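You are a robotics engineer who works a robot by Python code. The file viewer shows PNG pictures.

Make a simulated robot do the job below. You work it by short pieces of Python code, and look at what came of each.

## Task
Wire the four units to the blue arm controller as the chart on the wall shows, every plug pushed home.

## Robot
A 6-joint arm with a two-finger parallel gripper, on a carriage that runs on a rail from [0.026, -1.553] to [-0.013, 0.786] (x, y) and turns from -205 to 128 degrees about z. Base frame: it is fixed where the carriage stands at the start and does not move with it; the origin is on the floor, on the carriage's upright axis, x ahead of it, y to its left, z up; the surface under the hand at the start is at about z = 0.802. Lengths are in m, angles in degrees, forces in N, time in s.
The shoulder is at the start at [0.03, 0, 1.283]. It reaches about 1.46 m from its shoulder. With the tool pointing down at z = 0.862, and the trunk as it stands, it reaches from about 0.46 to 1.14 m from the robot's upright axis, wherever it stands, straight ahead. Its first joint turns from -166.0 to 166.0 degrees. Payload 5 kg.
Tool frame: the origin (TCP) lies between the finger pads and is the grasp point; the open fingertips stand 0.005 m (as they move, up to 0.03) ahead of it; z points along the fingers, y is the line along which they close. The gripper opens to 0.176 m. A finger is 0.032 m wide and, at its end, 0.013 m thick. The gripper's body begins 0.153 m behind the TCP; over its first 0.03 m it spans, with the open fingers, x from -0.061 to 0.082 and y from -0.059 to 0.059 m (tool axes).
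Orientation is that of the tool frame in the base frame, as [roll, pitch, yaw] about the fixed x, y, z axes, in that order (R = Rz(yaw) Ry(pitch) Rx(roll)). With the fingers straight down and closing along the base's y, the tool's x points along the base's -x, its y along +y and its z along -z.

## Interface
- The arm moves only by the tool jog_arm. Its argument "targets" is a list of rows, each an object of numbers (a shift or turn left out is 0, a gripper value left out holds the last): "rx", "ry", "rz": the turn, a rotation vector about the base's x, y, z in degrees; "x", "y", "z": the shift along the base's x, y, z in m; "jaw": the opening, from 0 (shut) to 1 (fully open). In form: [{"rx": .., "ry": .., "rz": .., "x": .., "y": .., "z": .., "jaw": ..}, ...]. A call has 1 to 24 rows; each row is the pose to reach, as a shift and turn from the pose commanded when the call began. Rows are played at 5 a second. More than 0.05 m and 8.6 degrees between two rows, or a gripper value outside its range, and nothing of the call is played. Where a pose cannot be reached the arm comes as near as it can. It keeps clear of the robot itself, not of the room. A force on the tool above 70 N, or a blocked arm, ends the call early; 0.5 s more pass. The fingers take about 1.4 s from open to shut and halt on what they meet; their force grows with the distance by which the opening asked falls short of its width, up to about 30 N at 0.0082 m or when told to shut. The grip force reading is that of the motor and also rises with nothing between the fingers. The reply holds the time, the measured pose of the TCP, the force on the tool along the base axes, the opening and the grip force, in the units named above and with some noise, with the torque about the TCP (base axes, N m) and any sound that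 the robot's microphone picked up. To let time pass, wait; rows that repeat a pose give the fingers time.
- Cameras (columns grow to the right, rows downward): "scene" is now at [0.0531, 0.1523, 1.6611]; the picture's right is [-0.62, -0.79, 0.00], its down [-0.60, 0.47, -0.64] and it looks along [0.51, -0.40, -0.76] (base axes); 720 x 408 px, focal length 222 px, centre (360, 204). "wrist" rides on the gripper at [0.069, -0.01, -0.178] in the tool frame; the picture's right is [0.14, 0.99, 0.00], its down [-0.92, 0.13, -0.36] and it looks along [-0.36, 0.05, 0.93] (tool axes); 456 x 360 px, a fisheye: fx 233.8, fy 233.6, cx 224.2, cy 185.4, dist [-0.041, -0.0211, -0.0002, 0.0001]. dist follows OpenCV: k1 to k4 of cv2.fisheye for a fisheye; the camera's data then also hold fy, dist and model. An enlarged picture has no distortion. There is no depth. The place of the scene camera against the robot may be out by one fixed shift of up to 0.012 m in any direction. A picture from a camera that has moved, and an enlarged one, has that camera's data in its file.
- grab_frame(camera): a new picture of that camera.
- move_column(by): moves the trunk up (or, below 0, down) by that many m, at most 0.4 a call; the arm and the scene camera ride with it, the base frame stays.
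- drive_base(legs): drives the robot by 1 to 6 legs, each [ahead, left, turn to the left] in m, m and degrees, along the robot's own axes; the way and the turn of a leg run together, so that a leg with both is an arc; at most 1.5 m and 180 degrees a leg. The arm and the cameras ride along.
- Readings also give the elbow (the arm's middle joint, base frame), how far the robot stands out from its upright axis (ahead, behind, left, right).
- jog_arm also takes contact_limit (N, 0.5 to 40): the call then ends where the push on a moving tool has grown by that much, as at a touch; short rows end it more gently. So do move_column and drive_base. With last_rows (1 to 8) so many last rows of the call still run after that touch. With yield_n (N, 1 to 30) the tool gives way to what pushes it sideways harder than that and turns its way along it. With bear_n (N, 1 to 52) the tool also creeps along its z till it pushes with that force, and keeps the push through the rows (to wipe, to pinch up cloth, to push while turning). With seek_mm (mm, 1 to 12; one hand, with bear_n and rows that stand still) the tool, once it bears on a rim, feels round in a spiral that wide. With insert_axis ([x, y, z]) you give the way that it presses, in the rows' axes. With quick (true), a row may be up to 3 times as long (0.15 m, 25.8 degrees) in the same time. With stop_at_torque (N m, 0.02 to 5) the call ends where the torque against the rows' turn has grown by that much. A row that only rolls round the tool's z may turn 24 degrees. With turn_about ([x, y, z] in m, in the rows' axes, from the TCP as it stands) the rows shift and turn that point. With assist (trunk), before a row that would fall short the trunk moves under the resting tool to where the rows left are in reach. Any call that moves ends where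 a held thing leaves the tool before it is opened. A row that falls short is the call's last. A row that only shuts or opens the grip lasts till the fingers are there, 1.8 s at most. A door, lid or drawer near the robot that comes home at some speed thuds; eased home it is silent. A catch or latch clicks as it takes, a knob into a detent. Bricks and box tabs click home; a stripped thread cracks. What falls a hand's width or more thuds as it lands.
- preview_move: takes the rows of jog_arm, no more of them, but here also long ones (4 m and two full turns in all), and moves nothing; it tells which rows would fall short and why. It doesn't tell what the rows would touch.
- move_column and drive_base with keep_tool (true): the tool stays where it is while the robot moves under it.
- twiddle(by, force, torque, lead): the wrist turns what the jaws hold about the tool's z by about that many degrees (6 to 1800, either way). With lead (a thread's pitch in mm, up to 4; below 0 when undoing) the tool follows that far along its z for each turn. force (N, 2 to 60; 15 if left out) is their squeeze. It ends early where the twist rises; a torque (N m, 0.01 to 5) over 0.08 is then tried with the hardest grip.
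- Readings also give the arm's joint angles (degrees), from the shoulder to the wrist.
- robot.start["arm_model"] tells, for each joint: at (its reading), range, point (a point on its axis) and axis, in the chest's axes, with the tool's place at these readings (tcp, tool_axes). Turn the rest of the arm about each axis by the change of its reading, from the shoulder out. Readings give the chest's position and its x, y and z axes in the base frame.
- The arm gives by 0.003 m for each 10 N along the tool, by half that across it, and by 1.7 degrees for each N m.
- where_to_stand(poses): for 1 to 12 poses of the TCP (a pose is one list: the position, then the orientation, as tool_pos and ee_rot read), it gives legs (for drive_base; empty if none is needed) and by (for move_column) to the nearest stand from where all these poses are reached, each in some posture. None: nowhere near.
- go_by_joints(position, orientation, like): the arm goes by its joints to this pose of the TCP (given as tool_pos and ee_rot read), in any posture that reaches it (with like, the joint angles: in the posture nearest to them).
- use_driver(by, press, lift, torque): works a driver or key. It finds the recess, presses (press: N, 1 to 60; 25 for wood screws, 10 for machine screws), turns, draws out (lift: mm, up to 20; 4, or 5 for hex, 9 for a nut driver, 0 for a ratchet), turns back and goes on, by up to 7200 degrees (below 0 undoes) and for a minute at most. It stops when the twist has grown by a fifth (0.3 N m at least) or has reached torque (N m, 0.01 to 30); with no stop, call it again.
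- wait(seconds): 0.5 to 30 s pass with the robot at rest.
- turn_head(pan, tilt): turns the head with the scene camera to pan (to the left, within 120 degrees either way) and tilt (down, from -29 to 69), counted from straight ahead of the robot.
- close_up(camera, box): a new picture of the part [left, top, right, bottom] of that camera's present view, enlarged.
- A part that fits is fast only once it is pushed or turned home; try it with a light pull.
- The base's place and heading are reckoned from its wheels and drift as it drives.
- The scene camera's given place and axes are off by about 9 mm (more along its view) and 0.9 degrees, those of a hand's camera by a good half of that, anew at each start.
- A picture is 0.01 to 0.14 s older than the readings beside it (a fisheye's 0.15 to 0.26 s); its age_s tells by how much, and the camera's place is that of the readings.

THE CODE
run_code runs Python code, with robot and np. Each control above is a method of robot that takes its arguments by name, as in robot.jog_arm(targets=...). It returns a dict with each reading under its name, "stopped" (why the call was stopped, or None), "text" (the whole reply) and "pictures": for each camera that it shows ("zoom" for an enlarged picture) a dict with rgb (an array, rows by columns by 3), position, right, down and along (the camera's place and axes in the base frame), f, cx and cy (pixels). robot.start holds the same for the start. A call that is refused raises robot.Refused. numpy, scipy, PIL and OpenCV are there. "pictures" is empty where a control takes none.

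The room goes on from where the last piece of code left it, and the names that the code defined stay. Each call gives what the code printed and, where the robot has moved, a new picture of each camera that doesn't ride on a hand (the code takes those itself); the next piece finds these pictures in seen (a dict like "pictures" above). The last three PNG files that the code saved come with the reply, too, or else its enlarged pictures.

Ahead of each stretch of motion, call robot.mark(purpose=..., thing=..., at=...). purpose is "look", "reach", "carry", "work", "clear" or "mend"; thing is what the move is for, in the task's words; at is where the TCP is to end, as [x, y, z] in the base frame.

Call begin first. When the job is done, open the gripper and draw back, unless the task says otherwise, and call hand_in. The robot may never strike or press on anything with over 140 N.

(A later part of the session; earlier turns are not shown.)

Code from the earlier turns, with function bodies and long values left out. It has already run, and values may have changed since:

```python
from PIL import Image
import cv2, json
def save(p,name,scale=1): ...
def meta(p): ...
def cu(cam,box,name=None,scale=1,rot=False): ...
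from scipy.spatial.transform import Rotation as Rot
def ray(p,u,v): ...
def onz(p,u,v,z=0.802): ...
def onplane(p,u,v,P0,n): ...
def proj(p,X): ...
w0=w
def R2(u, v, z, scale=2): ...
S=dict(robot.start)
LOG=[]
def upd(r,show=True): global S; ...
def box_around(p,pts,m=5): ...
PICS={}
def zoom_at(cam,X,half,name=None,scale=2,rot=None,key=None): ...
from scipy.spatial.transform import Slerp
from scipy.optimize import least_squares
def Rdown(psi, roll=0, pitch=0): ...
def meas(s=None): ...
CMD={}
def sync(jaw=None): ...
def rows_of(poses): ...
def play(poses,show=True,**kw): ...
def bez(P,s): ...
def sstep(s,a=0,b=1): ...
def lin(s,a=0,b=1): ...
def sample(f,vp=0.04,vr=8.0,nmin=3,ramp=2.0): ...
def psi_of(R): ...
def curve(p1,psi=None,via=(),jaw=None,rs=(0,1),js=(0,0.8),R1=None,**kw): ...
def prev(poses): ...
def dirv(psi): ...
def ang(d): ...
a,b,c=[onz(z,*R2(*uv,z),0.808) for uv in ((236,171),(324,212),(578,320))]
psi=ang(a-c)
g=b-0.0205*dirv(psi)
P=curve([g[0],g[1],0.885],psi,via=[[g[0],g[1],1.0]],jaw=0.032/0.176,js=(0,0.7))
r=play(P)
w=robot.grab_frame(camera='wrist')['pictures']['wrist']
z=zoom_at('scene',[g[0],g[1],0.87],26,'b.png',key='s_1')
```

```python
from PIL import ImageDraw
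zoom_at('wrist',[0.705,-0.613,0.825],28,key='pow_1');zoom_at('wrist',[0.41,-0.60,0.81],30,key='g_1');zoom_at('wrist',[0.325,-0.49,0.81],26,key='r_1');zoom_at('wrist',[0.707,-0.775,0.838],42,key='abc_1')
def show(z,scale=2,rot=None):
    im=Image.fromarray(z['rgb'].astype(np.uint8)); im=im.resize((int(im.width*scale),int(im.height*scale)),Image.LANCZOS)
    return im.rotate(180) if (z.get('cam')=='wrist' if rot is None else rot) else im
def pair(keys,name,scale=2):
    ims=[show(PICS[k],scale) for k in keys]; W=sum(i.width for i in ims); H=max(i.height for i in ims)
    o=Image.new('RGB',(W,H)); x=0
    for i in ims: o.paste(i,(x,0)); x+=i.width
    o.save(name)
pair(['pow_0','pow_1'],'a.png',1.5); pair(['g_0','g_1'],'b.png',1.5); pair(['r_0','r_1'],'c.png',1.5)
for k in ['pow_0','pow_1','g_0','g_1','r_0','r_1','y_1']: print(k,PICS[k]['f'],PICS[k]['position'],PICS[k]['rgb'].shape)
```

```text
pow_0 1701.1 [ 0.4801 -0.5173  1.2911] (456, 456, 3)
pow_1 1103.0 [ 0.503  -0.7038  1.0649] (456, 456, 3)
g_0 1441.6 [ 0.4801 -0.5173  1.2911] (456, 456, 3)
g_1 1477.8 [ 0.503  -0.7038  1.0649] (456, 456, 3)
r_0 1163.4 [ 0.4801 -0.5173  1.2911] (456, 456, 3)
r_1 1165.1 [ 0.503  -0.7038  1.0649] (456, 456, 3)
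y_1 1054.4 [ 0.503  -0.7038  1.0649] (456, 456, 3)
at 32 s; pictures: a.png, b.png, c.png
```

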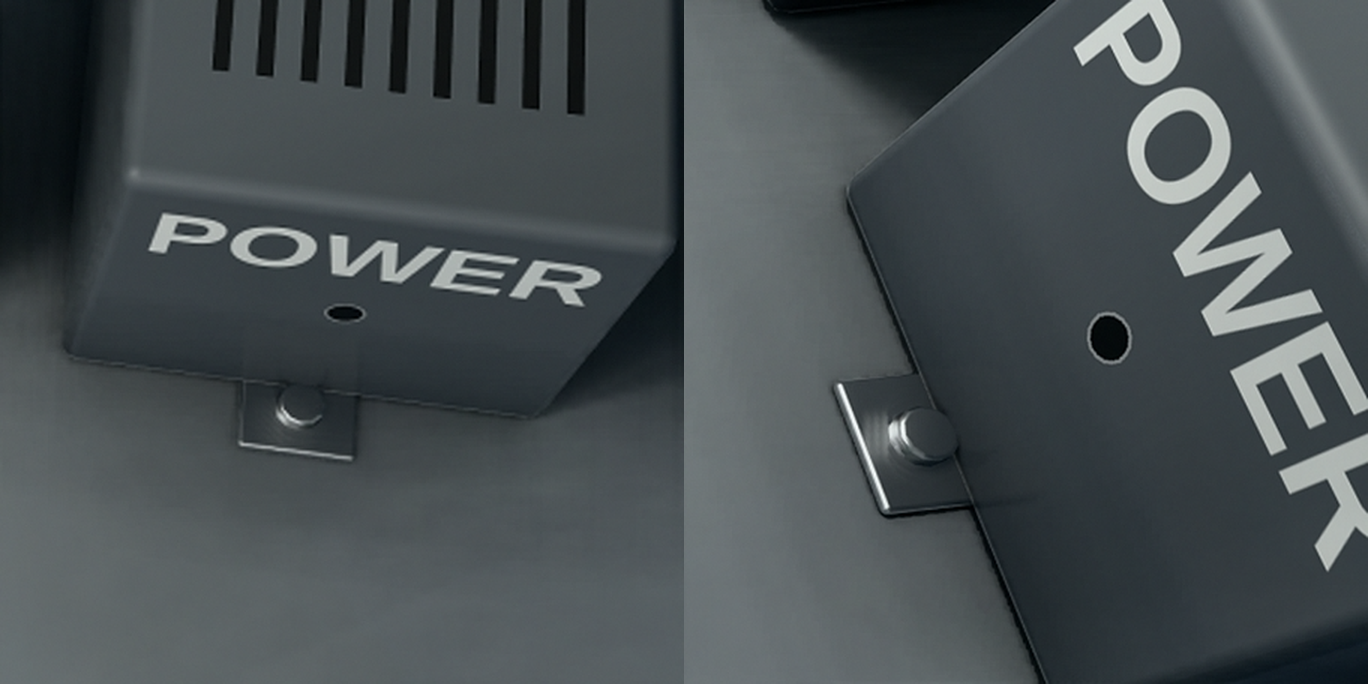

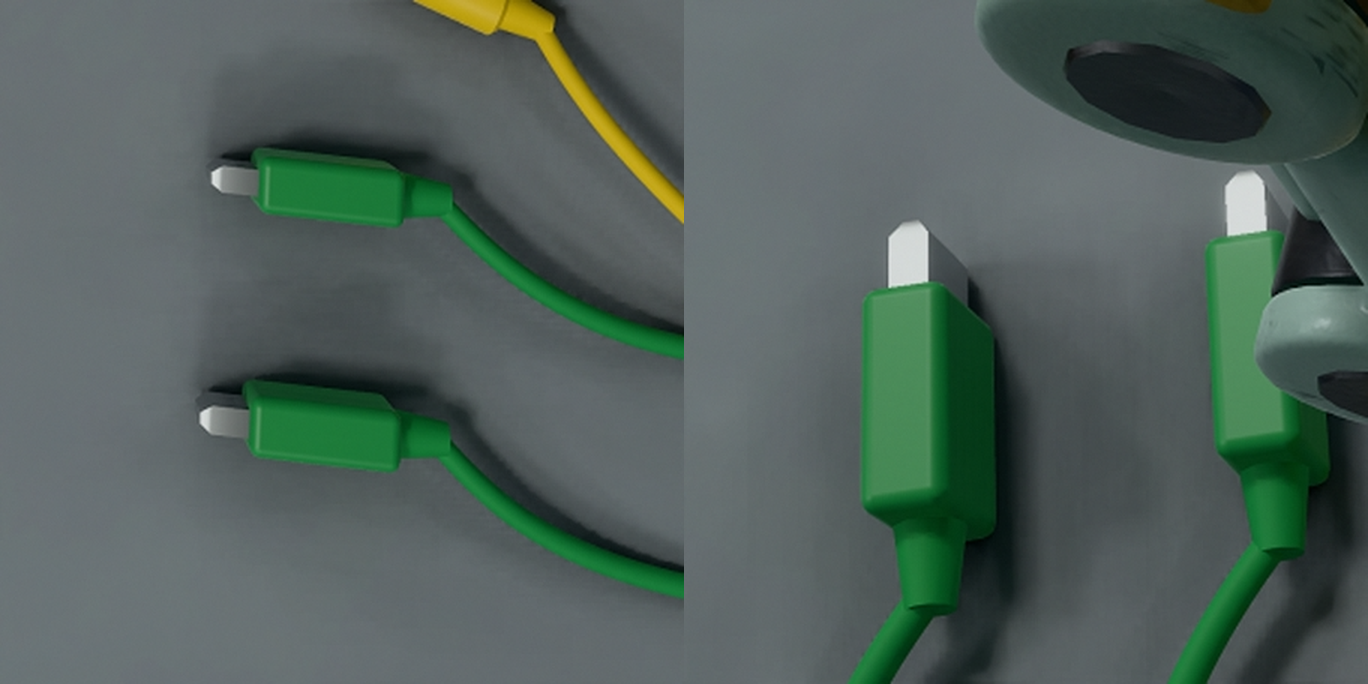

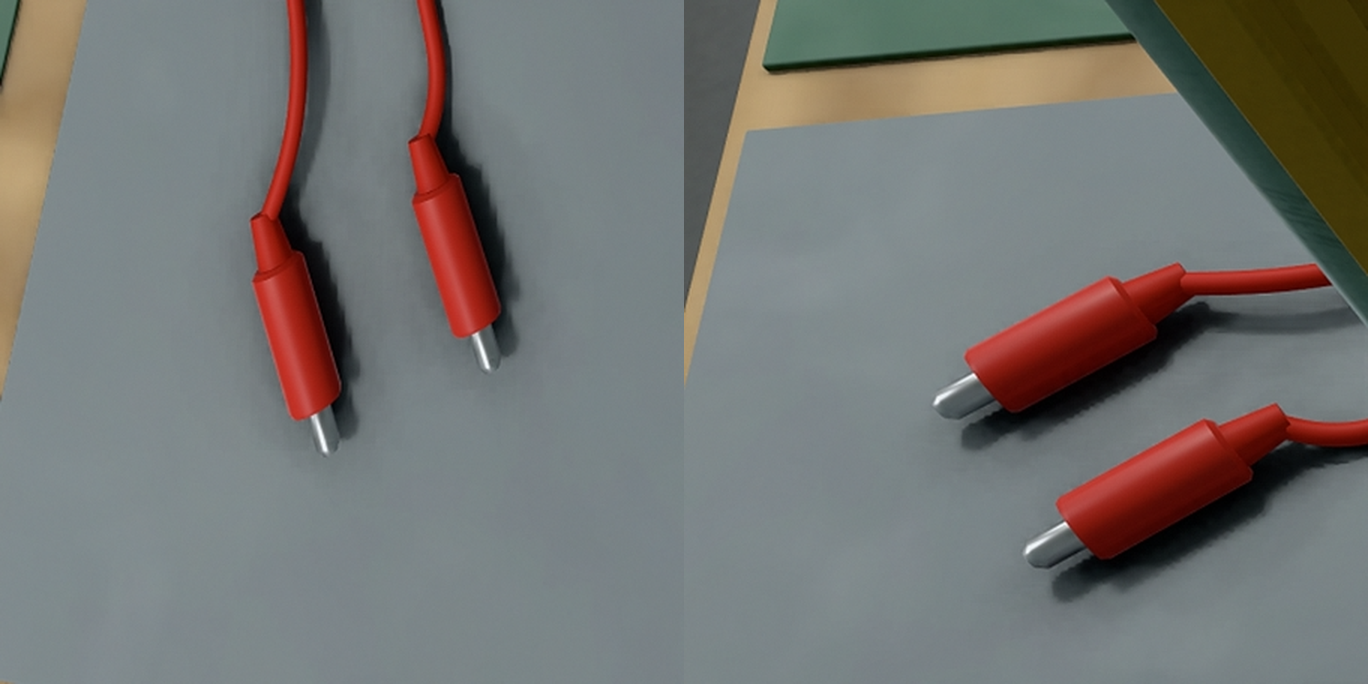

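```python
OBS=[]  # (pic key, name, u, v)
def add(key,scale,off=0,**pts):
    z=PICS[key]
    for n,(u,v) in pts.items():
        uv=R2(u-off,v,z,scale) if z['cam']=='wrist' else ((u-off-0.5*(scale-1))/scale,(v-0.5*(scale-1))/scale)
        OBS.append((key,n,uv[0],uv[1]))
add('pow_0',1.5,POW=(345,313),Pbl=(147,251),Rbr=(584,306),powscrew=(302,404),Etl=(467,251))
add('pow_1',1.5,684,POW=(1109,338),Pbl=(1073,47),Rbr=(1327,571),powscrew=(930,434),Etl=(1325,320))
add('g_0',1.5,g1tip=(200,419),g2tip=(211,177)); add('g_1',1.5,684,g1tip=(910,221),g2tip=(1247,171))
add('r_0',1.5,r2tip=(329,456),r1tip=(490,373)); add('r_1',1.5,684,r2tip=(935,410),r1tip=(1026,559))
add('y_0',2,y2tip=(236,171)); add('y_1',2,y2tip=(538,257))
FOBS=[('y_1',(-1,1),R2(301,203,PICS['y_1'])),('y_1',(1,1),R2(248,497,PICS['y_1'])),('y_1',(1,-1),R2(569,542,PICS['y_1']))]
def campose(z): return np.array(z['position']),Rot.from_matrix(np.c_[z['right'],z['down'],z['along']])
for k in ('y_0','y_1'):
    p,R=meas(PICS[k]['S']); c,Rc=campose(PICS[k]); print(R.inv().apply(c-p),(R.inv()*Rc).as_matrix().T)
p,R=meas(robot.start); c,Rc=campose(w0); print(R.inv().apply(c-p),(R.inv()*Rc).as_matrix().T)
def tri(rays):
    A=np.zeros((3,3)); b=np.zeros(3)
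    for o,d in rays: M=np.eye(3)-np.outer(d,d); A+=M; b+=M@o
    X=np.linalg.solve(A,b); return X,[np.linalg.norm(np.cross(X-o,d)) for o,d in rays]
for n in dict.fromkeys(o[1] for o in OBS):
    print(n,*tri([(PICS[k]['position'],ray(PICS[k],u,v)) for k,m,u,v in OBS if m==n]))
```

```text
[ 0.0705 -0.0075 -0.1792] [[ 0.1385  0.9904  0.0004]
 [-0.9236  0.1293 -0.3609]
 [-0.3575  0.0496  0.9326]]
[ 0.068  -0.0113 -0.1778] [[ 0.1363  0.9907  0.0004]
 [-0.9237  0.1273 -0.3614]
 [-0.3581  0.0489  0.9324]]
[ 0.0696 -0.0099 -0.1789] [[ 0.1391  0.9903  0.    ]
 [-0.923   0.1296 -0.3623]
 [-0.3588  0.0504  0.9321]]
POW [ 0.7114 -0.6158  0.8371] [np.float64(0.004358574602303653), np.float64(0.004358574602303558)]
Pbl [ 0.7109 -0.5741  0.8523] [np.float64(0.004351061025898152), np.float64(0.004351061025898184)]
Rbr [ 0.7121 -0.6575  0.853 ] [np.float64(0.004453277013802788), np.float64(0.004453277013802955)]
powscrew [ 0.708  -0.6161  0.8   ] [np.float64(0.0046309115835436185), np.float64(0.0046309115835436515)]
Etl [ 0.7095 -0.6294  0.8713] [np.float64(0.00340798590860103), np.float64(0.003407985908600931)]
g1tip [ 0.3881 -0.5799  0.8052] [np.float64(0.001171760722993704), np.float64(0.0011717607229935372)]
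g2tip [ 0.4301 -0.5771  0.8048] [np.float64(0.0016576125581904077), np.float64(0.0016576125581904428)]
r2tip [ 0.292  -0.4868  0.7989] [np.float64(0.0012147636711183011), np.float64(0.0012147636711182623)]
r1tip [ 0.3125 -0.52    0.7983] [np.float64(0.0011040780118590752), np.float64(0.0011040780118589618)]
y2tip [ 0.5223 -0.6031  0.7966] [np.float64(0.002567824342356095), np.float64(0.0025678243423559745)]
at 32 s; pictures: none, as the robot has not moved
```

```python
print(PICS['s_0']['position'],PICS['s_1']['position'],PICS['s_0']['along'],PICS['s_1']['along'])
OBS=[o for o in OBS if o[1]!='Etl']
TC=np.array([0.0692,-0.0097,-0.1785])
RC=Rot.from_matrix(np.array([[0.1391,0.9903,0],[-0.9237,0.1297,-0.3607],[-0.3572,0.0502,0.9327]]).T)
def toolpose(z):
    c,Rc=campose(z); R=Rc*RC.inv(); return c-R.apply(TC),R
HE=np.zeros(6); VC={}; PT={}
def fix(z,he=None,vc=None):
    he=HE if he is None else he
    p,R=toolpose(z)
    vc=VC.get(z['S']['t'],np.zeros(6)) if vc is None else vc
    p=p+vc[:3]; R=Rot.from_rotvec(vc[3:])*R
    M=(R*Rot.from_rotvec(he[3:])*RC).as_matrix()
    return {**z,'position':p+R.apply(TC+he[:3]),'right':M[:,0],'down':M[:,1],'along':M[:,2]}
def intool(z,he=None):
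    he=HE if he is None else he
    M=(Rot.from_rotvec(he[3:])*RC).as_matrix()
    return {**z,'position':TC+he[:3],'right':M[:,0],'down':M[:,1],'along':M[:,2]}
ZP=dict(y2tip=0.808,r1tip=0.808,r2tip=0.808,g1tip=0.817,g2tip=0.817)
def BA(sv=0.0003,sr=0.0005,verbose=True):
    global HE,VC,PT,ZTIP
    ob=[o for o in OBS if PICS[o[0]]['cam']=='wrist']
    names=[n for n in dict.fromkeys(o[1] for o in ob) if len({PICS[o[0]]['S']['t'] for o in ob if o[1]==n})>1]
    ob=[o for o in ob if o[1] in names]
    ts=list(dict.fromkeys(PICS[o[0]]['S']['t'] for o in ob))
    X0=[tri([(fix(PICS[k])['position'],ray(fix(PICS[k]),u,v)) for k,m,u,v in ob if m==n])[0] for n in names]
    def unpack(x): return x[:6],x[6],x[7],dict(zip(ts,x[8:8+6*len(ts)].reshape(-1,6))),dict(zip(names,x[8+6*len(ts):].reshape(-1,3)))
    def res(x):
        he,zt,dz,vc,X=unpack(x); out=[]; C={}
        for k,n,u,v in ob:
            z=PICS[k]
            if k not in C: C[k]=fix(z,he,vc[z['S']['t']])
            out+=list((proj(C[k],X[n])-[u,v])/0.8)
        for k,(sx,sy),uv in FOBS:
            z=PICS[k]; out+=list((proj(intool(z,he),[sx*0.016,sy*z['S']['opening']/2,zt])-uv)/3)
        for n in names:
            if n in ZP: out.append((X[n][2]-ZP[n]-dz)/0.0007)
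        out+=list(he[:3]/0.004)+list(he[3:]/0.008)+[(zt-0.029)/0.001,dz/0.002]
        for t in ts: out+=list(vc[t][:3]/sv)+list(vc[t][3:]/sr)
        return np.array(out)
    s=least_squares(res,np.r_[HE,0.029,0,np.zeros(6*len(ts)),np.ravel(X0)],x_scale=0.001)
    HE,ZTIP,dz,VC,PT=unpack(s.x)
    if verbose:
        sd=np.sqrt(np.diag(np.linalg.inv(s.jac.T@s.jac)))
        print('HE mm',HE[:3]*1e3,'deg',np.degrees(HE[3:]),'sd',sd[:3]*1e3,np.degrees(sd[3:6]),'ztip',ZTIP,'dz',dz,'cost',s.cost,len(s.fun)-len(s.x))
        for t in ts: print(t,VC[t][:3]*1e3,np.degrees(VC[t][3:]))
        for n in names: print(n,PT[n],[np.round(s.fun[2*i:2*i+2],1).tolist() for i,o in enumerate(ob) if o[1]==n])
        print('finger',s.fun[2*len(ob):2*len(ob)+2*len(FOBS)])
BA()
for k in ('y_0','y_1'): p,R=toolpose(PICS[k]); print(p,R.as_euler('xyz',degrees=True))
print(CMD['p'])
```

```text
[-0.037  -1.0126  1.6611] [-0.0367 -1.0128  1.6612] [ 0.6445  0.0155 -0.7645] [ 0.6443  0.0155 -0.7646]
HE mm [-2.3137 -2.5531  5.4301] deg [ 0.1203 -0.8092 -0.2806] sd [0.9079 0.7738 1.5866] [0.1274 0.1497 0.3159] ztip 0.02843905079288284 dz -0.0008925919964132716 cost 9.97770683184717 20
29.6 [ 0.0402 -0.1613  0.1185] [-0.0069 -0.0074 -0.0141]
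32.5 [-0.0402  0.1613 -0.0985] [-0.0017  0.0073  0.0159]
POW [ 0.7136 -0.6142  0.841 ] [[0.1, -0.2], [-0.1, -0.0]]
Pbl [ 0.7126 -0.5735  0.8562] [[-0.9, 1.2], [1.0, 0.2]]
Rbr [ 0.7152 -0.6553  0.8551] [[0.3, -0.3], [-0.2, -0.1]]
powscrew [ 0.7097 -0.6145  0.8058] [[-0.2, 0.2], [0.2, 0.0]]
g1tip [ 0.3995 -0.5822  0.8156] [[-0.4, -0.2], [-0.1, 0.3]]
g2tip [ 0.4396 -0.5793  0.8155] [[-0.4, -0.2], [-0.1, 0.3]]
r2tip [ 0.3063 -0.4926  0.8074] [[0.4, 0.4], [0.3, -0.4]]
r1tip [ 0.3264 -0.5246  0.8072] [[0.2, 0.3], [0.3, -0.2]]
y2tip [ 0.5278 -0.6036  0.8077] [[0.7, -1.2], [-1.2, -0.3]]
finger [-0.3533 -0.0687  0.1444 -0.4744  0.7978 -0.5417]
[ 0.5488 -0.5065  1.1125] [-179.8768   -0.0848 -178.7342]
[ 0.511  -0.6343  0.8864] [-179.7804    0.0476 -103.9582]
[ 0.5103 -0.6343  0.885 ]
at 32 s; pictures: none, as the robot has not moved
```

```python
def true_pose():
    return toolpose(robot.grab_frame(camera='wrist')['pictures']['wrist'])
def sync(jaw=None):
    CMD['p'],CMD['R']=true_pose()
    if jaw is not None: CMD['jaw']=jaw
def report():
    p,R=true_pose(); print('true',p,'psi',round(psi_of(R),2),'err mm',(p-CMD['p'])*1e3,'deg',(R*CMD['R'].inv()).as_rotvec(degrees=True))
z=fix(PICS['y_1'])
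a,c=[onz(z,*R2(*uv,z),0.8075) for uv in ((538,257),(480,649))]
L=[onz(z,*R2(*uv,z),0.8075) for uv in ((474,358),(569,369),(445,561),(542,573))]
print(a,c,ang(a-c),np.linalg.norm(a-c),ang(L[0]+L[1]-L[2]-L[3]),np.linalg.norm(L[0]-L[1]),np.linalg.norm((L[0]+L[1])/2-a))
psi=ang(a-c); g=a-(0.014+0.0225)*dirv(psi)
sync()
P=curve([g[0],g[1],0.838],psi,via=[[g[0],g[1],0.865]],jaw=0.026/0.176,vp=0.02)
r=play(P); report()
R=CMD['R']; p=CMD['p']
P=[([p[0],p[1],0.838-0.001*i],R,None) for i in range(1,12)]+[([p[0],p[1],0.827+0.002],R,None)]
r=play(P,contact_limit=2.5,last_rows=1); report()
z=zoom_at('wrist',[g[0],g[1],0.81],48,'a.png',key='y_2')
z=zoom_at('scene',[g[0],g[1],0.82],16,'b.png',key='s_2')
```

```text
[ 0.5276 -0.6034  0.8075] [ 0.515  -0.6529  0.8075] 75.75317710780266 0.05105503285666028 76.31116870335268 0.012044710794180515 0.014628026200626913
{'stopped': None, 't': 33.7, 'tool_pos': [0.5176, -0.6374, 0.8367], 'ee_rot': [179.8, -0.2, -103.9], 'contact_force': [0.1, -0.4, -0.3], 'ft_torque': [0.03, 0.0, -0.02], 'opening': 0.0267, 'finger_force': 0.0}
['joint angles: [-7.1, 54.6, 0.0, 113.6, 0.6, 12.1, -30.0]', "joints allow a turn about the tool's z of: [200.0, -140.0]"] err [-0.001   0.0014 -0.0013] [-0.1454  0.2426  0.3465]
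true [ 0.5175 -0.6378  0.837 ] psi 76.05 err mm [-1.1222  1.0474 -1.0165] deg [0.009  0.2214 0.2971]
{'stopped': None, 't': 36.4, 'tool_pos': [0.5169, -0.6387, 0.8334], 'ee_rot': [179.9, -0.2, -103.9], 'contact_force': [0.5, 0.1, 0.8], 'ft_torque': [-0.02, 0.02, 0.0], 'opening': 0.0267, 'finger_force': 0.1}
['joint angles: [-7.2, 55.0, 0.0, 113.6, 0.5, 11.5, -29.8]', "joints allow a turn about the tool's z of: [200.0, -140.0]", 'a touch in row 8; it went on from row 12'] err [-0.0017  0.0001  0.0044] [-0.1697  0.1456  0.3466]
true [ 0.5154 -0.6375  0.8324] psi 76.15 err mm [-3.1639  1.311   3.3642] deg [-0.0065  0.2282  0.3966]
at 36 s; pictures: scene, a.png, b.png
```

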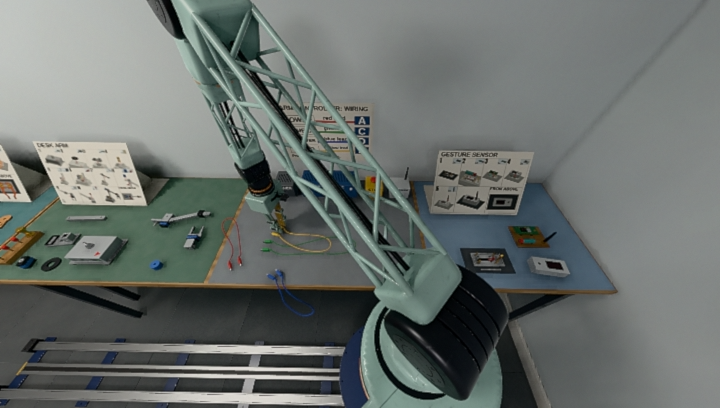

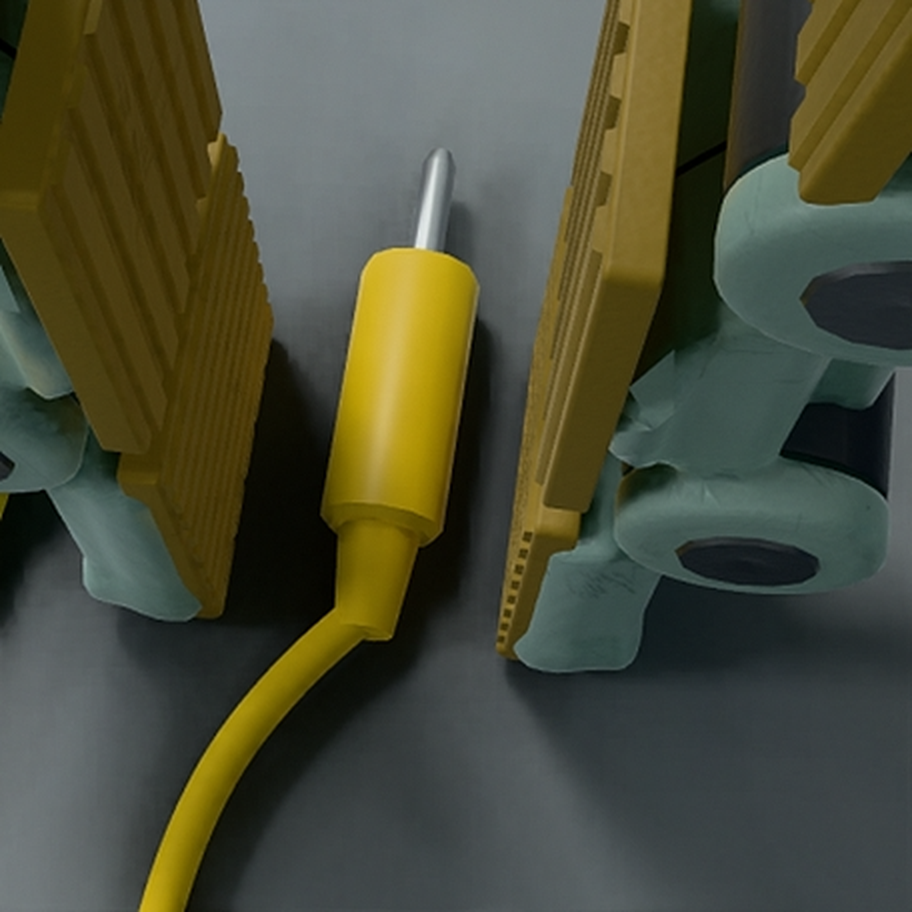

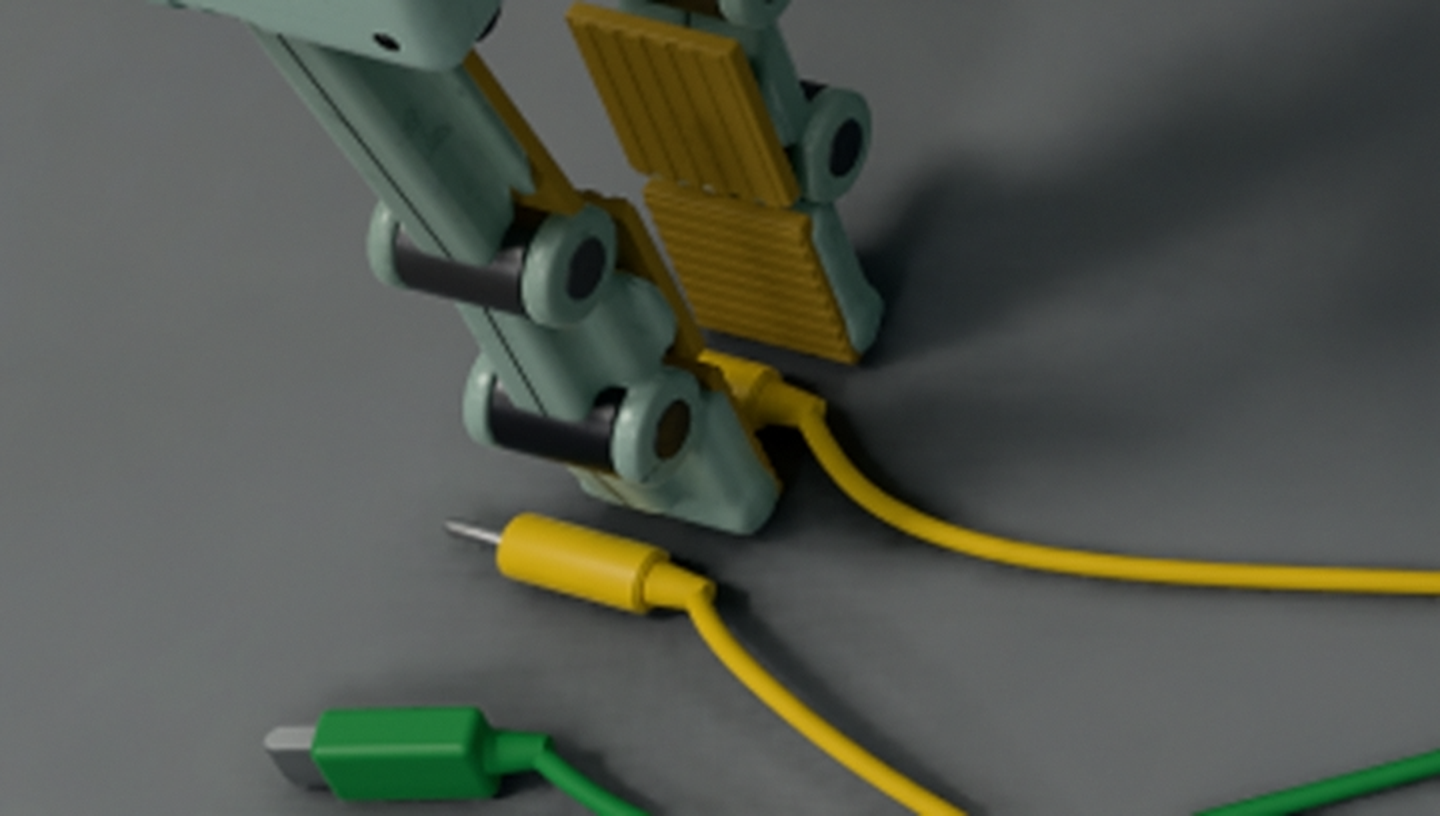

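```python
z=fix(PICS['y_2'])
a,c=[onz(z,*R2(*uv,z),0.8075) for uv in ((441,149),(364,630))]
print(a,c,ang(a-c))
p,R=toolpose(PICS['y_2']); print(R.inv().apply(a-p),R.inv().apply(c-p))
zt=intool(PICS['y_2'])
for uv in [(273,335),(222,617),(497,657)]: print(onplane(zt,*R2(*uv,zt),[0,0,0.0284],[0,0,1]))
print(S['text'])
```

```text
[ 0.5249 -0.6026  0.8075] [ 0.5124 -0.653   0.8075] 76.04069208771126
[-0.0362 -0.001   0.0248] [ 0.0157 -0.0009  0.0249]
[-0.0144  0.0133  0.0284]
[0.0155 0.0132 0.0284]
[ 0.0156 -0.0138  0.0284]
t: 36.4
tool_pos: [0.5169, -0.6387, 0.8334]
ee_rot: [179.9, -0.2, -103.9]
contact_force: [0.5, 0.1, 0.8]
ft_torque: [-0.02, 0.02, 0.0]
opening: 0.0267
finger_force: 0.1
joint angles: [-7.2, 55.0, 0.0, 113.6, 0.5, 11.5, -29.8]
elbow: [0.4242, -0.7393, 1.6166]
joints allow a turn about the tool's z of: [200.0, -140.0]
a touch in row 8; it went on from row 12
trunk travel left (down, up): [-0.25, 0.1]
robot x, y, heading: [0.0181, -1.1647, 39.6]
stands out: [1.468, 0.493, 1.786, 0.568]
chest position: [0.0193, -1.164, 1.2822]
chest axes: [[0.77, 0.6381, 0.0], [-0.6381, 0.77, 0.0], [0.0001, 0.0, 1.0]]
head pan, tilt: [-38.3, 49.9]
at 36 s; pictures: none, as the robot has not moved
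```

```python
def toolpose(z):
    c,Rc=campose(z); R=Rc*RC.inv(); p2,R2_=meas(z['S'])
    R=Rot.concatenate([R,R2_]).mean()
    return 0.5*(c-R.apply(TC))+0.5*p2,R
def true_pose():
    z=robot.grab_frame(camera='wrist')['pictures']['wrist']; z['S']=S
    return toolpose(z)
CMD['p']=np.array([0.5172,-0.6380,0.8328]); CMD['R']=true_pose()[1]
r=play([(CMD['p'],CMD['R'],0.0)]); report()
z=zoom_at('wrist',[g[0],g[1],0.81],48,'a.png',key='y_3')
z=zoom_at('scene',[0.72,-1.10,0.84],18,'b.png',key='s_stop')
z=zoom_at('scene',[0.715,-0.78,0.84],24,'c.png',key='s_ctl')
```

```text
{'stopped': None, 't': 37.2, 'tool_pos': [0.5169, -0.6387, 0.8335], 'ee_rot': [179.7, -0.2, -104.2], 'contact_force': [0.9, -0.1, 0.9], 'ft_torque': [0.03, 0.0, -0.03], 'opening': 0.0122, 'finger_force': 29.4}
['mean force: [-0.27, -0.18, -0.24]', 'joint angles: [-7.2, 55.0, 0.0, 113.6, 0.6, 11.6, -29.5]', "joints allow a turn about the tool's z of: [200.0, -140.0]"] err [-0.0003 -0.0007  0.0007] [-0.0331  0.1527 -0.3254]
true [ 0.5168 -0.6387  0.8329] psi 75.79 err mm [-0.4456 -0.7405  0.1369] deg [ 0.0087  0.0601 -0.331 ]
at 37 s; pictures: scene, a.png, b.png, c.png
```

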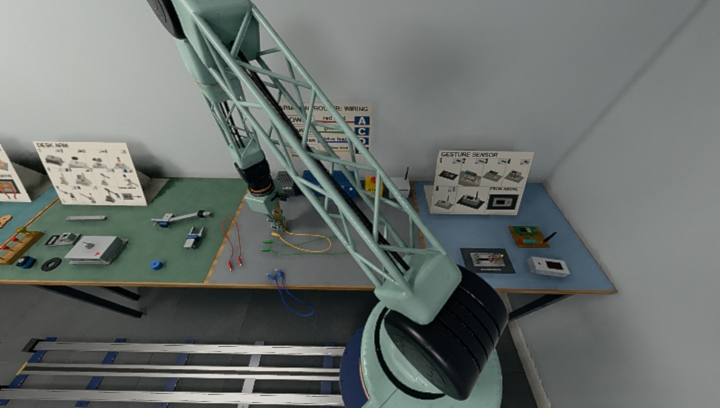

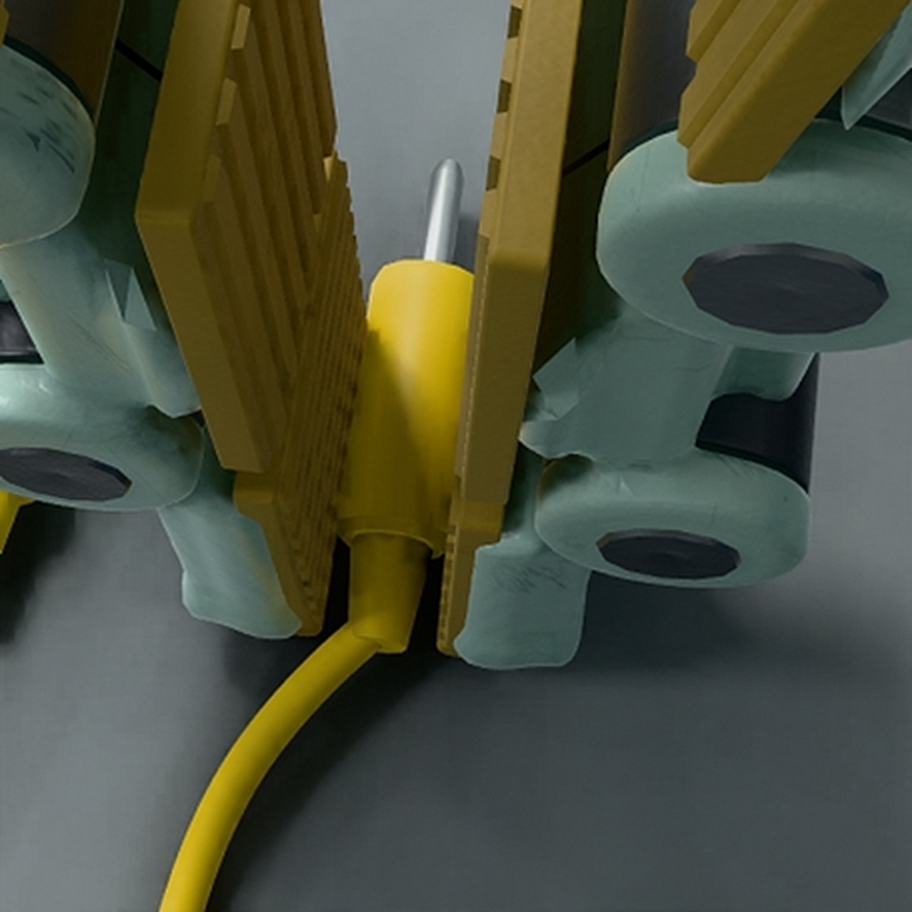

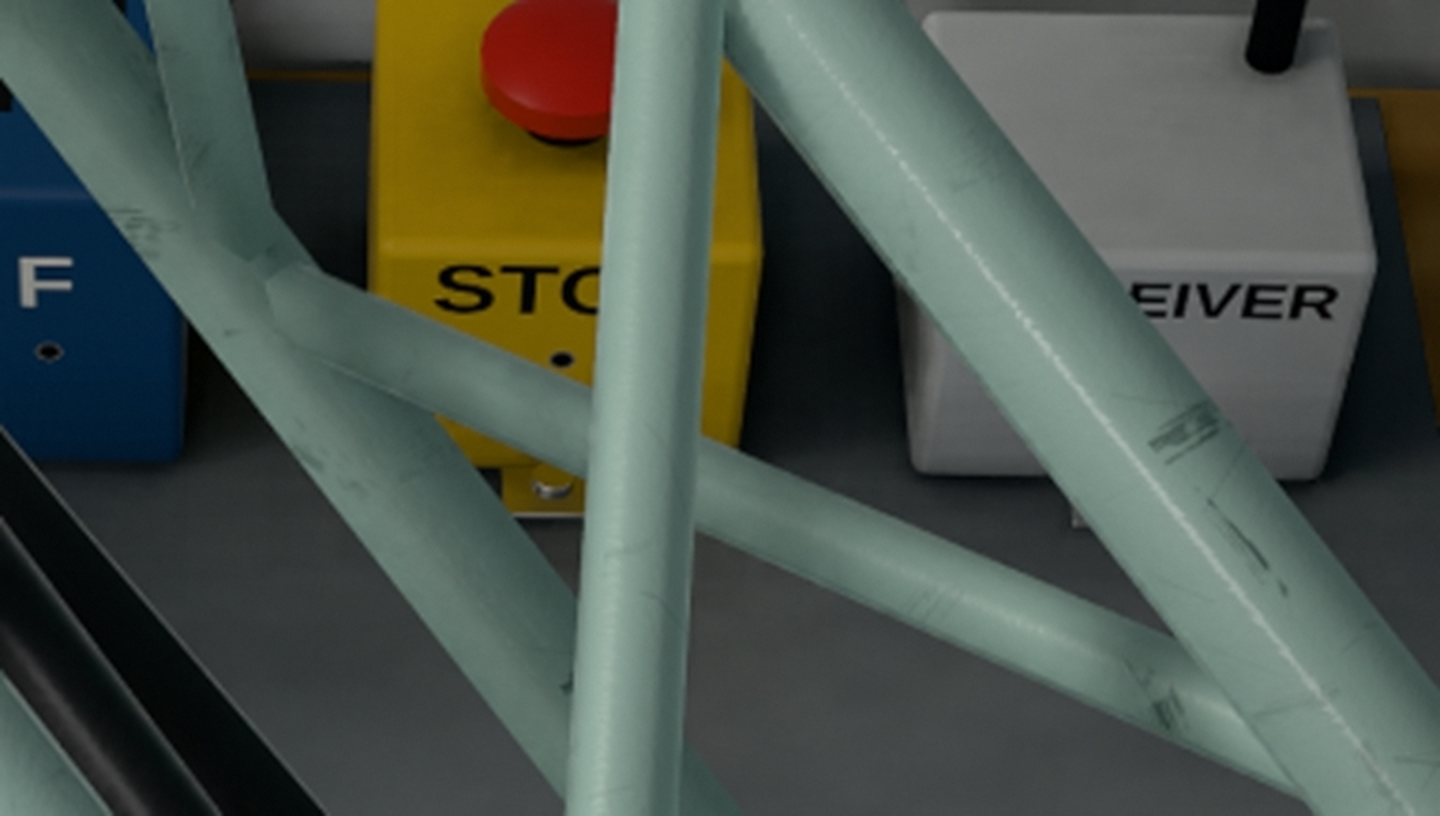

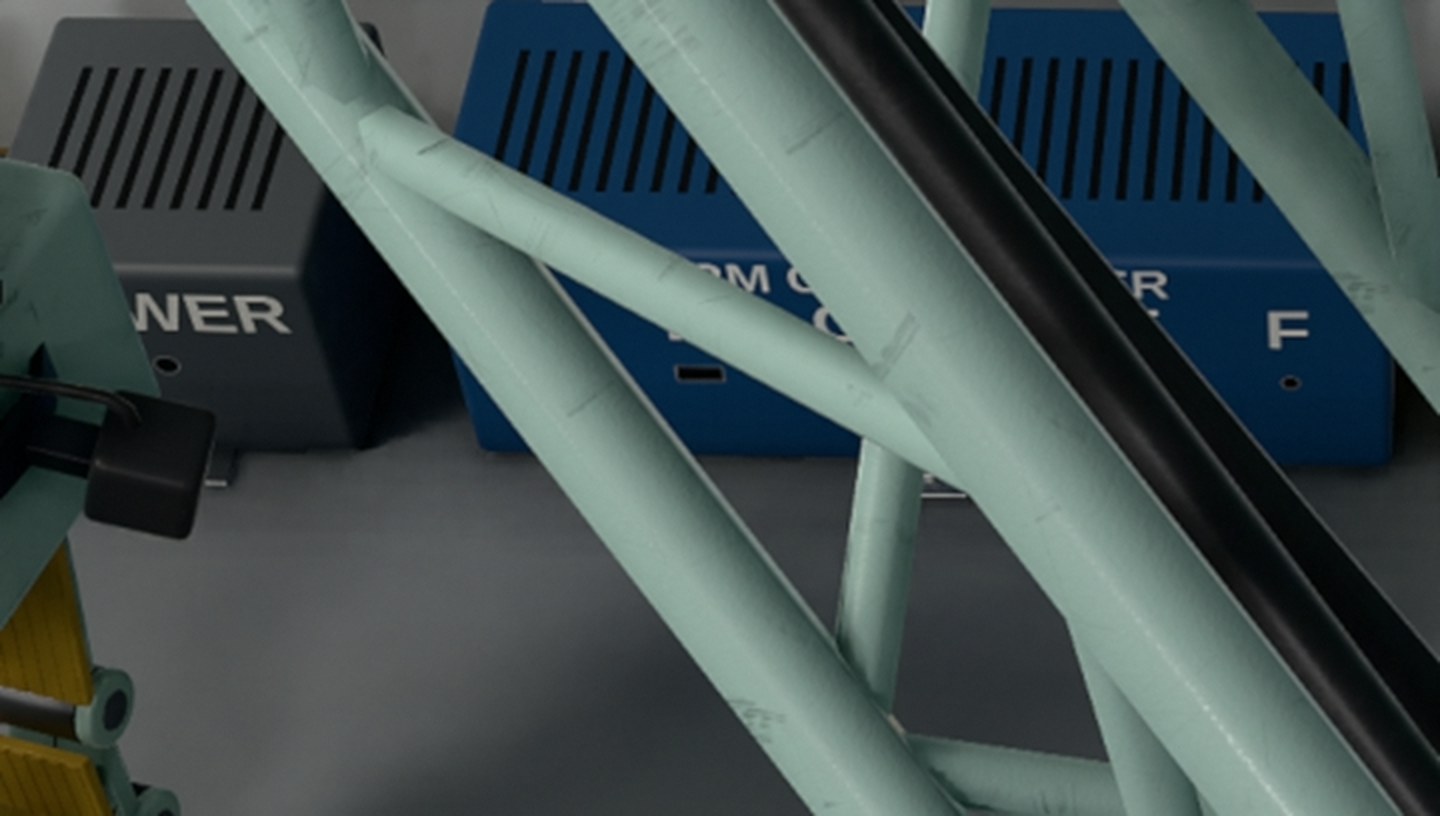

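```python
def sp(key,u,v,zz,scale=2): return onz(PICS[key],(u-.5*(scale-1))/scale,(v-.5*(scale-1))/scale,zz)
off=PT['POW']-sp('s_ctl',167,365,0.841)
SK={'POW':PT['POW'].copy(),'B':sp('s_ctl',700,373,.841)+off,'F':sp('s_ctl',1291,382,.841)+off,'STOP':sp('s_stop',562,359,.841)+off}
print(off,SK,ang(SK['B']-SK['F'])-90,ang(PT['Pbl']-PT['Rbr'])-90)
zt=intool(PICS['y_3'])
TIP=onplane(zt,*R2(449,159,zt),[0,0,0.0252],[0,0,1]); print(TIP,onplane(zt,*R2(378,643,zt),[0,0,0.0252],[0,0,1]))
PSI=1.2; R1=Rdown(PSI)
tgt=SK['STOP']-0.028*dirv(PSI)-R1.apply(TIP); print(tgt)
p0=CMD['p']
P=curve(tgt,PSI,via=[p0+[0,0,0.09],[0.60,-0.72,0.92],[0.58,-1.0,0.90],tgt+[-0.05,0,0.005]],rs=(0.05,0.9),vp=0.032)
prev(P)
robot.mark(purpose='carry',thing='yellow lead plug to the STOP unit',at=[float(v) for v in tgt])
r=play(P); report()
w=robot.grab_frame(camera='wrist')['pictures']['wrist']; save(w,'w.png',2)
z=zoom_at('wrist',SK['STOP']-[0.025,0,0],45,'a.png',key='y_4')
z=zoom_at('scene',SK['STOP']-[0.025,0,0],17,'b.png',key='s_4')
```

```text
[-0.015  -0.0011 -0.    ] {'POW': array([ 0.7136, -0.6142,  0.841 ]), 'B': array([ 0.7141, -0.7742,  0.841 ]), 'F': array([ 0.7147, -0.9508,  0.841 ]), 'STOP': array([ 0.7149, -1.0658,  0.841 ])} 0.1823930581597608 1.778506674373375
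[-0.0362  0.0003  0.0252] [ 0.016  -0.0003  0.0252]
[ 0.6507 -1.0674  0.8662]
18 every row is in reach
{'stopped': None, 't': 41.2, 'tool_pos': [0.6515, -1.0694, 0.8666], 'ee_rot': [-179.9, -0.1, -179.2], 'contact_force': [0.3, -0.3, 0.2], 'ft_torque': [0.0, 0.06, 0.0], 'opening': 0.0122, 'finger_force': 29.7}
['joint angles: [32.6, 50.2, 0.0, 124.7, 0.0, 5.3, 6.3]', "joints allow a turn about the tool's z of: [170.0, -180.0]"] err [ 0.0008 -0.002   0.0004] [-0.1017  0.0982 -0.3999]
true [ 0.6516 -1.0687  0.866 ] psi 0.74 err mm [ 0.8779 -1.2891 -0.1768] deg [-0.0328  0.1133 -0.4609]
at 41 s; pictures: scene, w.png, a.png, b.png
```

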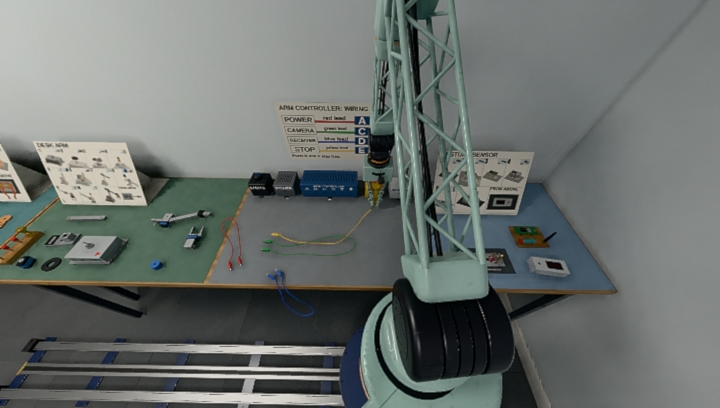

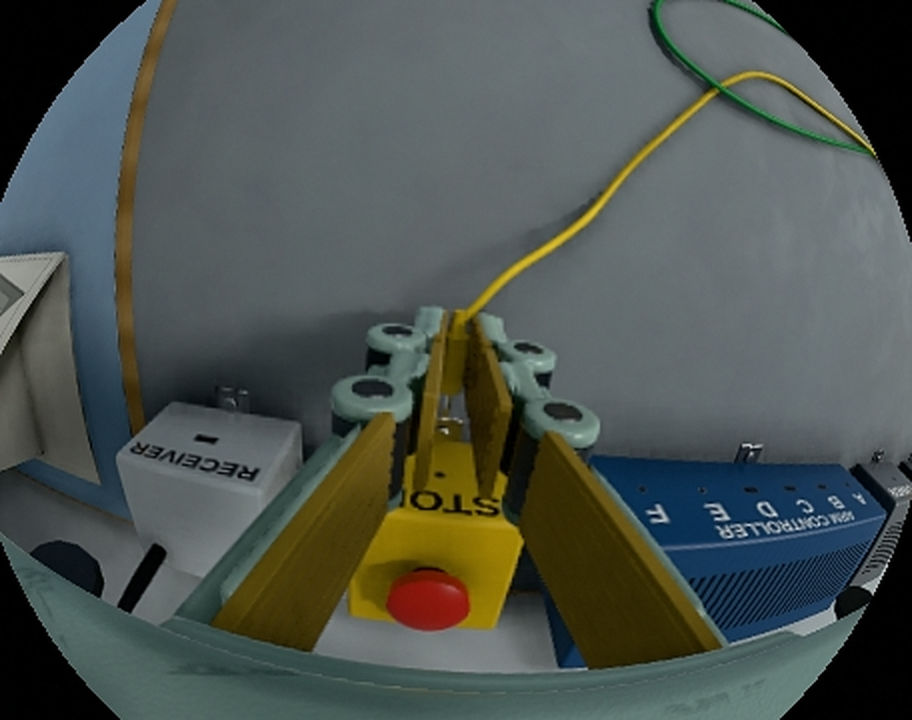

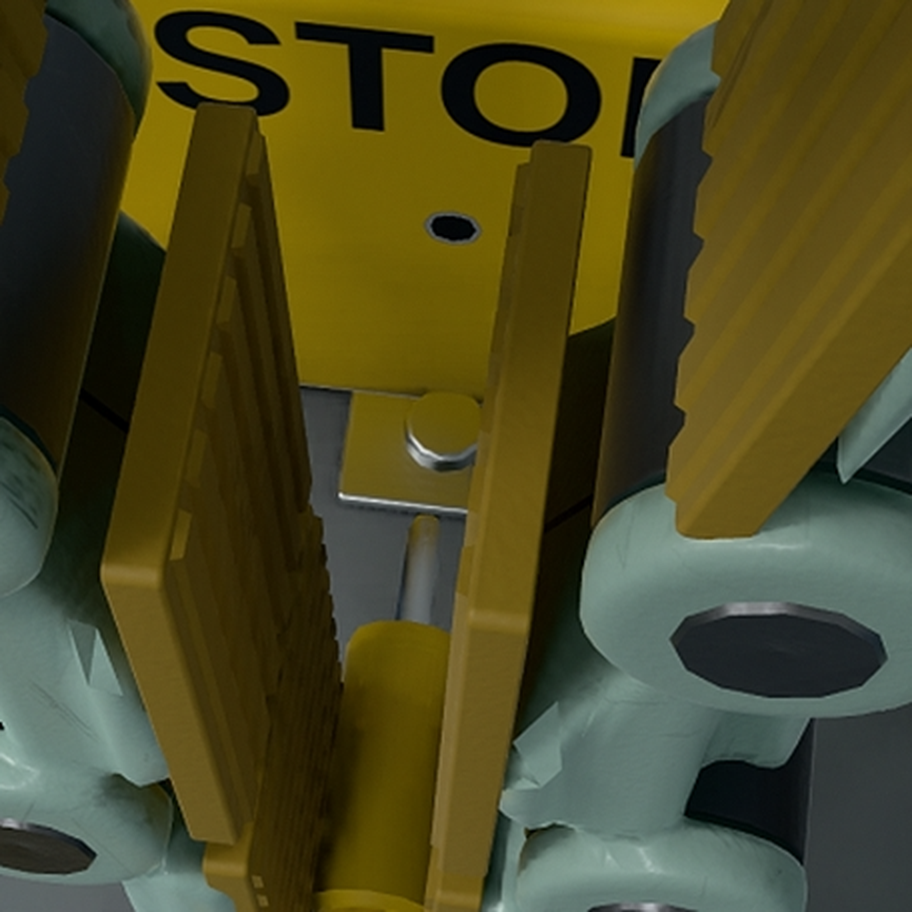

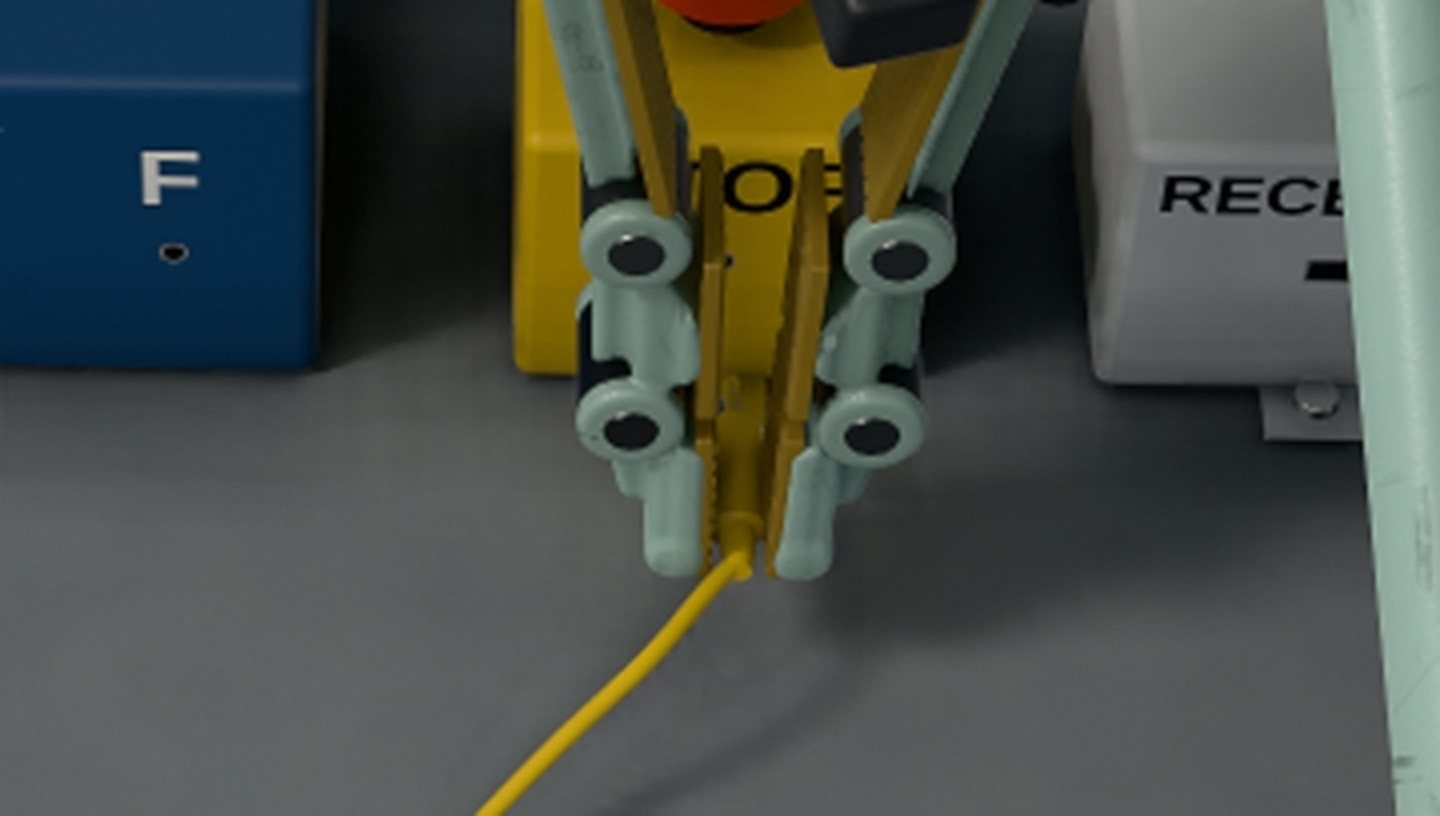

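```python
from scipy import ndimage as ndi
def rectify(z,C,ex,ey,hw,hh,res=0.0001):
    xs=np.arange(-hw,hw+res/2,res); ys=np.arange(-hh,hh+res/2,res)
    X=np.array(C)[None,None]+xs[None,:,None]*np.array(ex)+ys[:,None,None]*np.array(ey)
    d=X-z['position']; w_=d@z['along']
    u=z['cx']+z['f']*(d@z['right'])/w_; v=z['cy']+z['f']*(d@z['down'])/w_
    return cv2.remap(z['rgb'].astype(np.uint8),u.astype(np.float32),v.astype(np.float32),cv2.INTER_CUBIC,borderValue=(128,128,128)),X
def find_socket(key,C,hw=0.014,hh=0.010):
    z=fix(PICS[key]); ex=dirv(PSI-90)
    im,X=rectify(z,C,ex,[0,0,-1],hw,hh)
    gray=cv2.GaussianBlur(im.astype(np.float32).mean(2),(0,0),1.0)
    best=None
    lo=np.percentile(gray,0.5)
    for th in lo+np.array([25,18,12,8,5]):
        lab,n=ndi.label(gray<th)
        for i in range(1,n+1):
            m=lab==i
            if m[0].any() or m[-1].any() or m[:,0].any() or m[:,-1].any() or m.sum()<500: continue
            m=ndi.binary_fill_holes(m)
            if best is None or m.sum()>best.sum(): best=m
        if best is not None: break
    vis=np.clip(im.astype(float)*2,0,255).astype(np.uint8)
    if best is None: return None,vis,None
    Xc=X[best].mean(0); cy,cx=ndi.center_of_mass(best)
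    cv2.drawMarker(vis,(int(round(cx)),int(round(cy))),(255,0,0),cv2.MARKER_CROSS,12,1)
    return proj(z,Xc),vis,(best.any(0).sum()*0.1,best.any(1).sum()*0.1)
def montage(ims,name,cols=4):
    h=max(i.shape[0] for i in ims); w_=max(i.shape[1] for i in ims); rows=(len(ims)+cols-1)//cols
    o=np.zeros((rows*(h+4),cols*(w_+4),3),np.uint8)
    for k,i in enumerate(ims): o[(k//cols)*(h+4):(k//cols)*(h+4)+i.shape[0],(k%cols)*(w_+4):(k%cols)*(w_+4)+i.shape[1]]=i
    Image.fromarray(o).save(name)
for i,n in enumerate('ABCDEF'):
    if n not in 'BF': SK[n]=SK['B']+(SK['F']-SK['B'])*(i-1)/4
SK['REC']=np.array([0.715,-1.198,0.841]); SK['CAM']=np.array([0.7135,-0.484,0.841])
def sockets(names,name='a.png',extra=()):
    ims=[]; jobs=list(extra)
    for n in names:
        key=f"{n}@{S['t']}"; zoom_at('wrist',SK[n],24,key=key); jobs.append((key,n))
    global OBS
    for key,n in jobs:
        uv,vis,sz=find_socket(key,SK[n]); cv2.putText(vis,f'{n} {key}',(3,14),0,0.45,(0,255,0)); ims.append(vis)
        OBS=[o for o in OBS if not(o[1]==n and PICS[o[0]]['S']['t']==PICS[key]['S']['t'])]
        if uv is not None:
            OBS.append((key,n,uv[0],uv[1])); print(key,n,np.round(sz,1),onz(fix(PICS[key]),*uv,SK[n][2]))
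        else: print(key,n,'not found')
    montage(ims,name)
VC={}
sockets(['REC','STOP','F','E','D','C','B','A','POW'],extra=[('abc_1','A'),('abc_1','B'),('abc_1','C'),('pow_1','POW'),('pow_0','POW'),('cam_0','CAM')])
z=zoom_at('scene',[0.84,-0.87,1.06],36,'b.png')
```

```text
abc_1 A [5.9 5.6] [ 0.7148 -0.7308  0.841 ]
abc_1 B [12.8  5. ] [ 0.7154 -0.775   0.841 ]
abc_1 C [12.8  5.1] [ 0.7162 -0.819   0.841 ]
pow_1 POW [6.7 6.4] [ 0.7128 -0.6144  0.841 ]
pow_0 POW [6.1 5.6] [ 0.7139 -0.6147  0.841 ]
cam_0 CAM [13.1  5.1] [ 0.7102 -0.4843  0.841 ]
REC@41.2 REC not found
STOP@41.2 STOP not found
F@41.2 F [4.3 4. ] [ 0.7177 -0.9505  0.841 ]
E@41.2 E [4.3 4. ] [ 0.7164 -0.9068  0.841 ]
D@41.2 D [13.   5.2] [ 0.7149 -0.8635  0.841 ]
C@41.2 C [13.   5.2] [ 0.7135 -0.8203  0.841 ]
B@41.2 B [13.   5.1] [ 0.7122 -0.7771  0.841 ]
A@41.2 A [5.7 5.6] [ 0.7108 -0.7341  0.841 ]
POW@41.2 POW [13.3  5.3] [ 0.7163 -0.6025  0.841 ]
at 41 s; pictures: a.png, b.png
```

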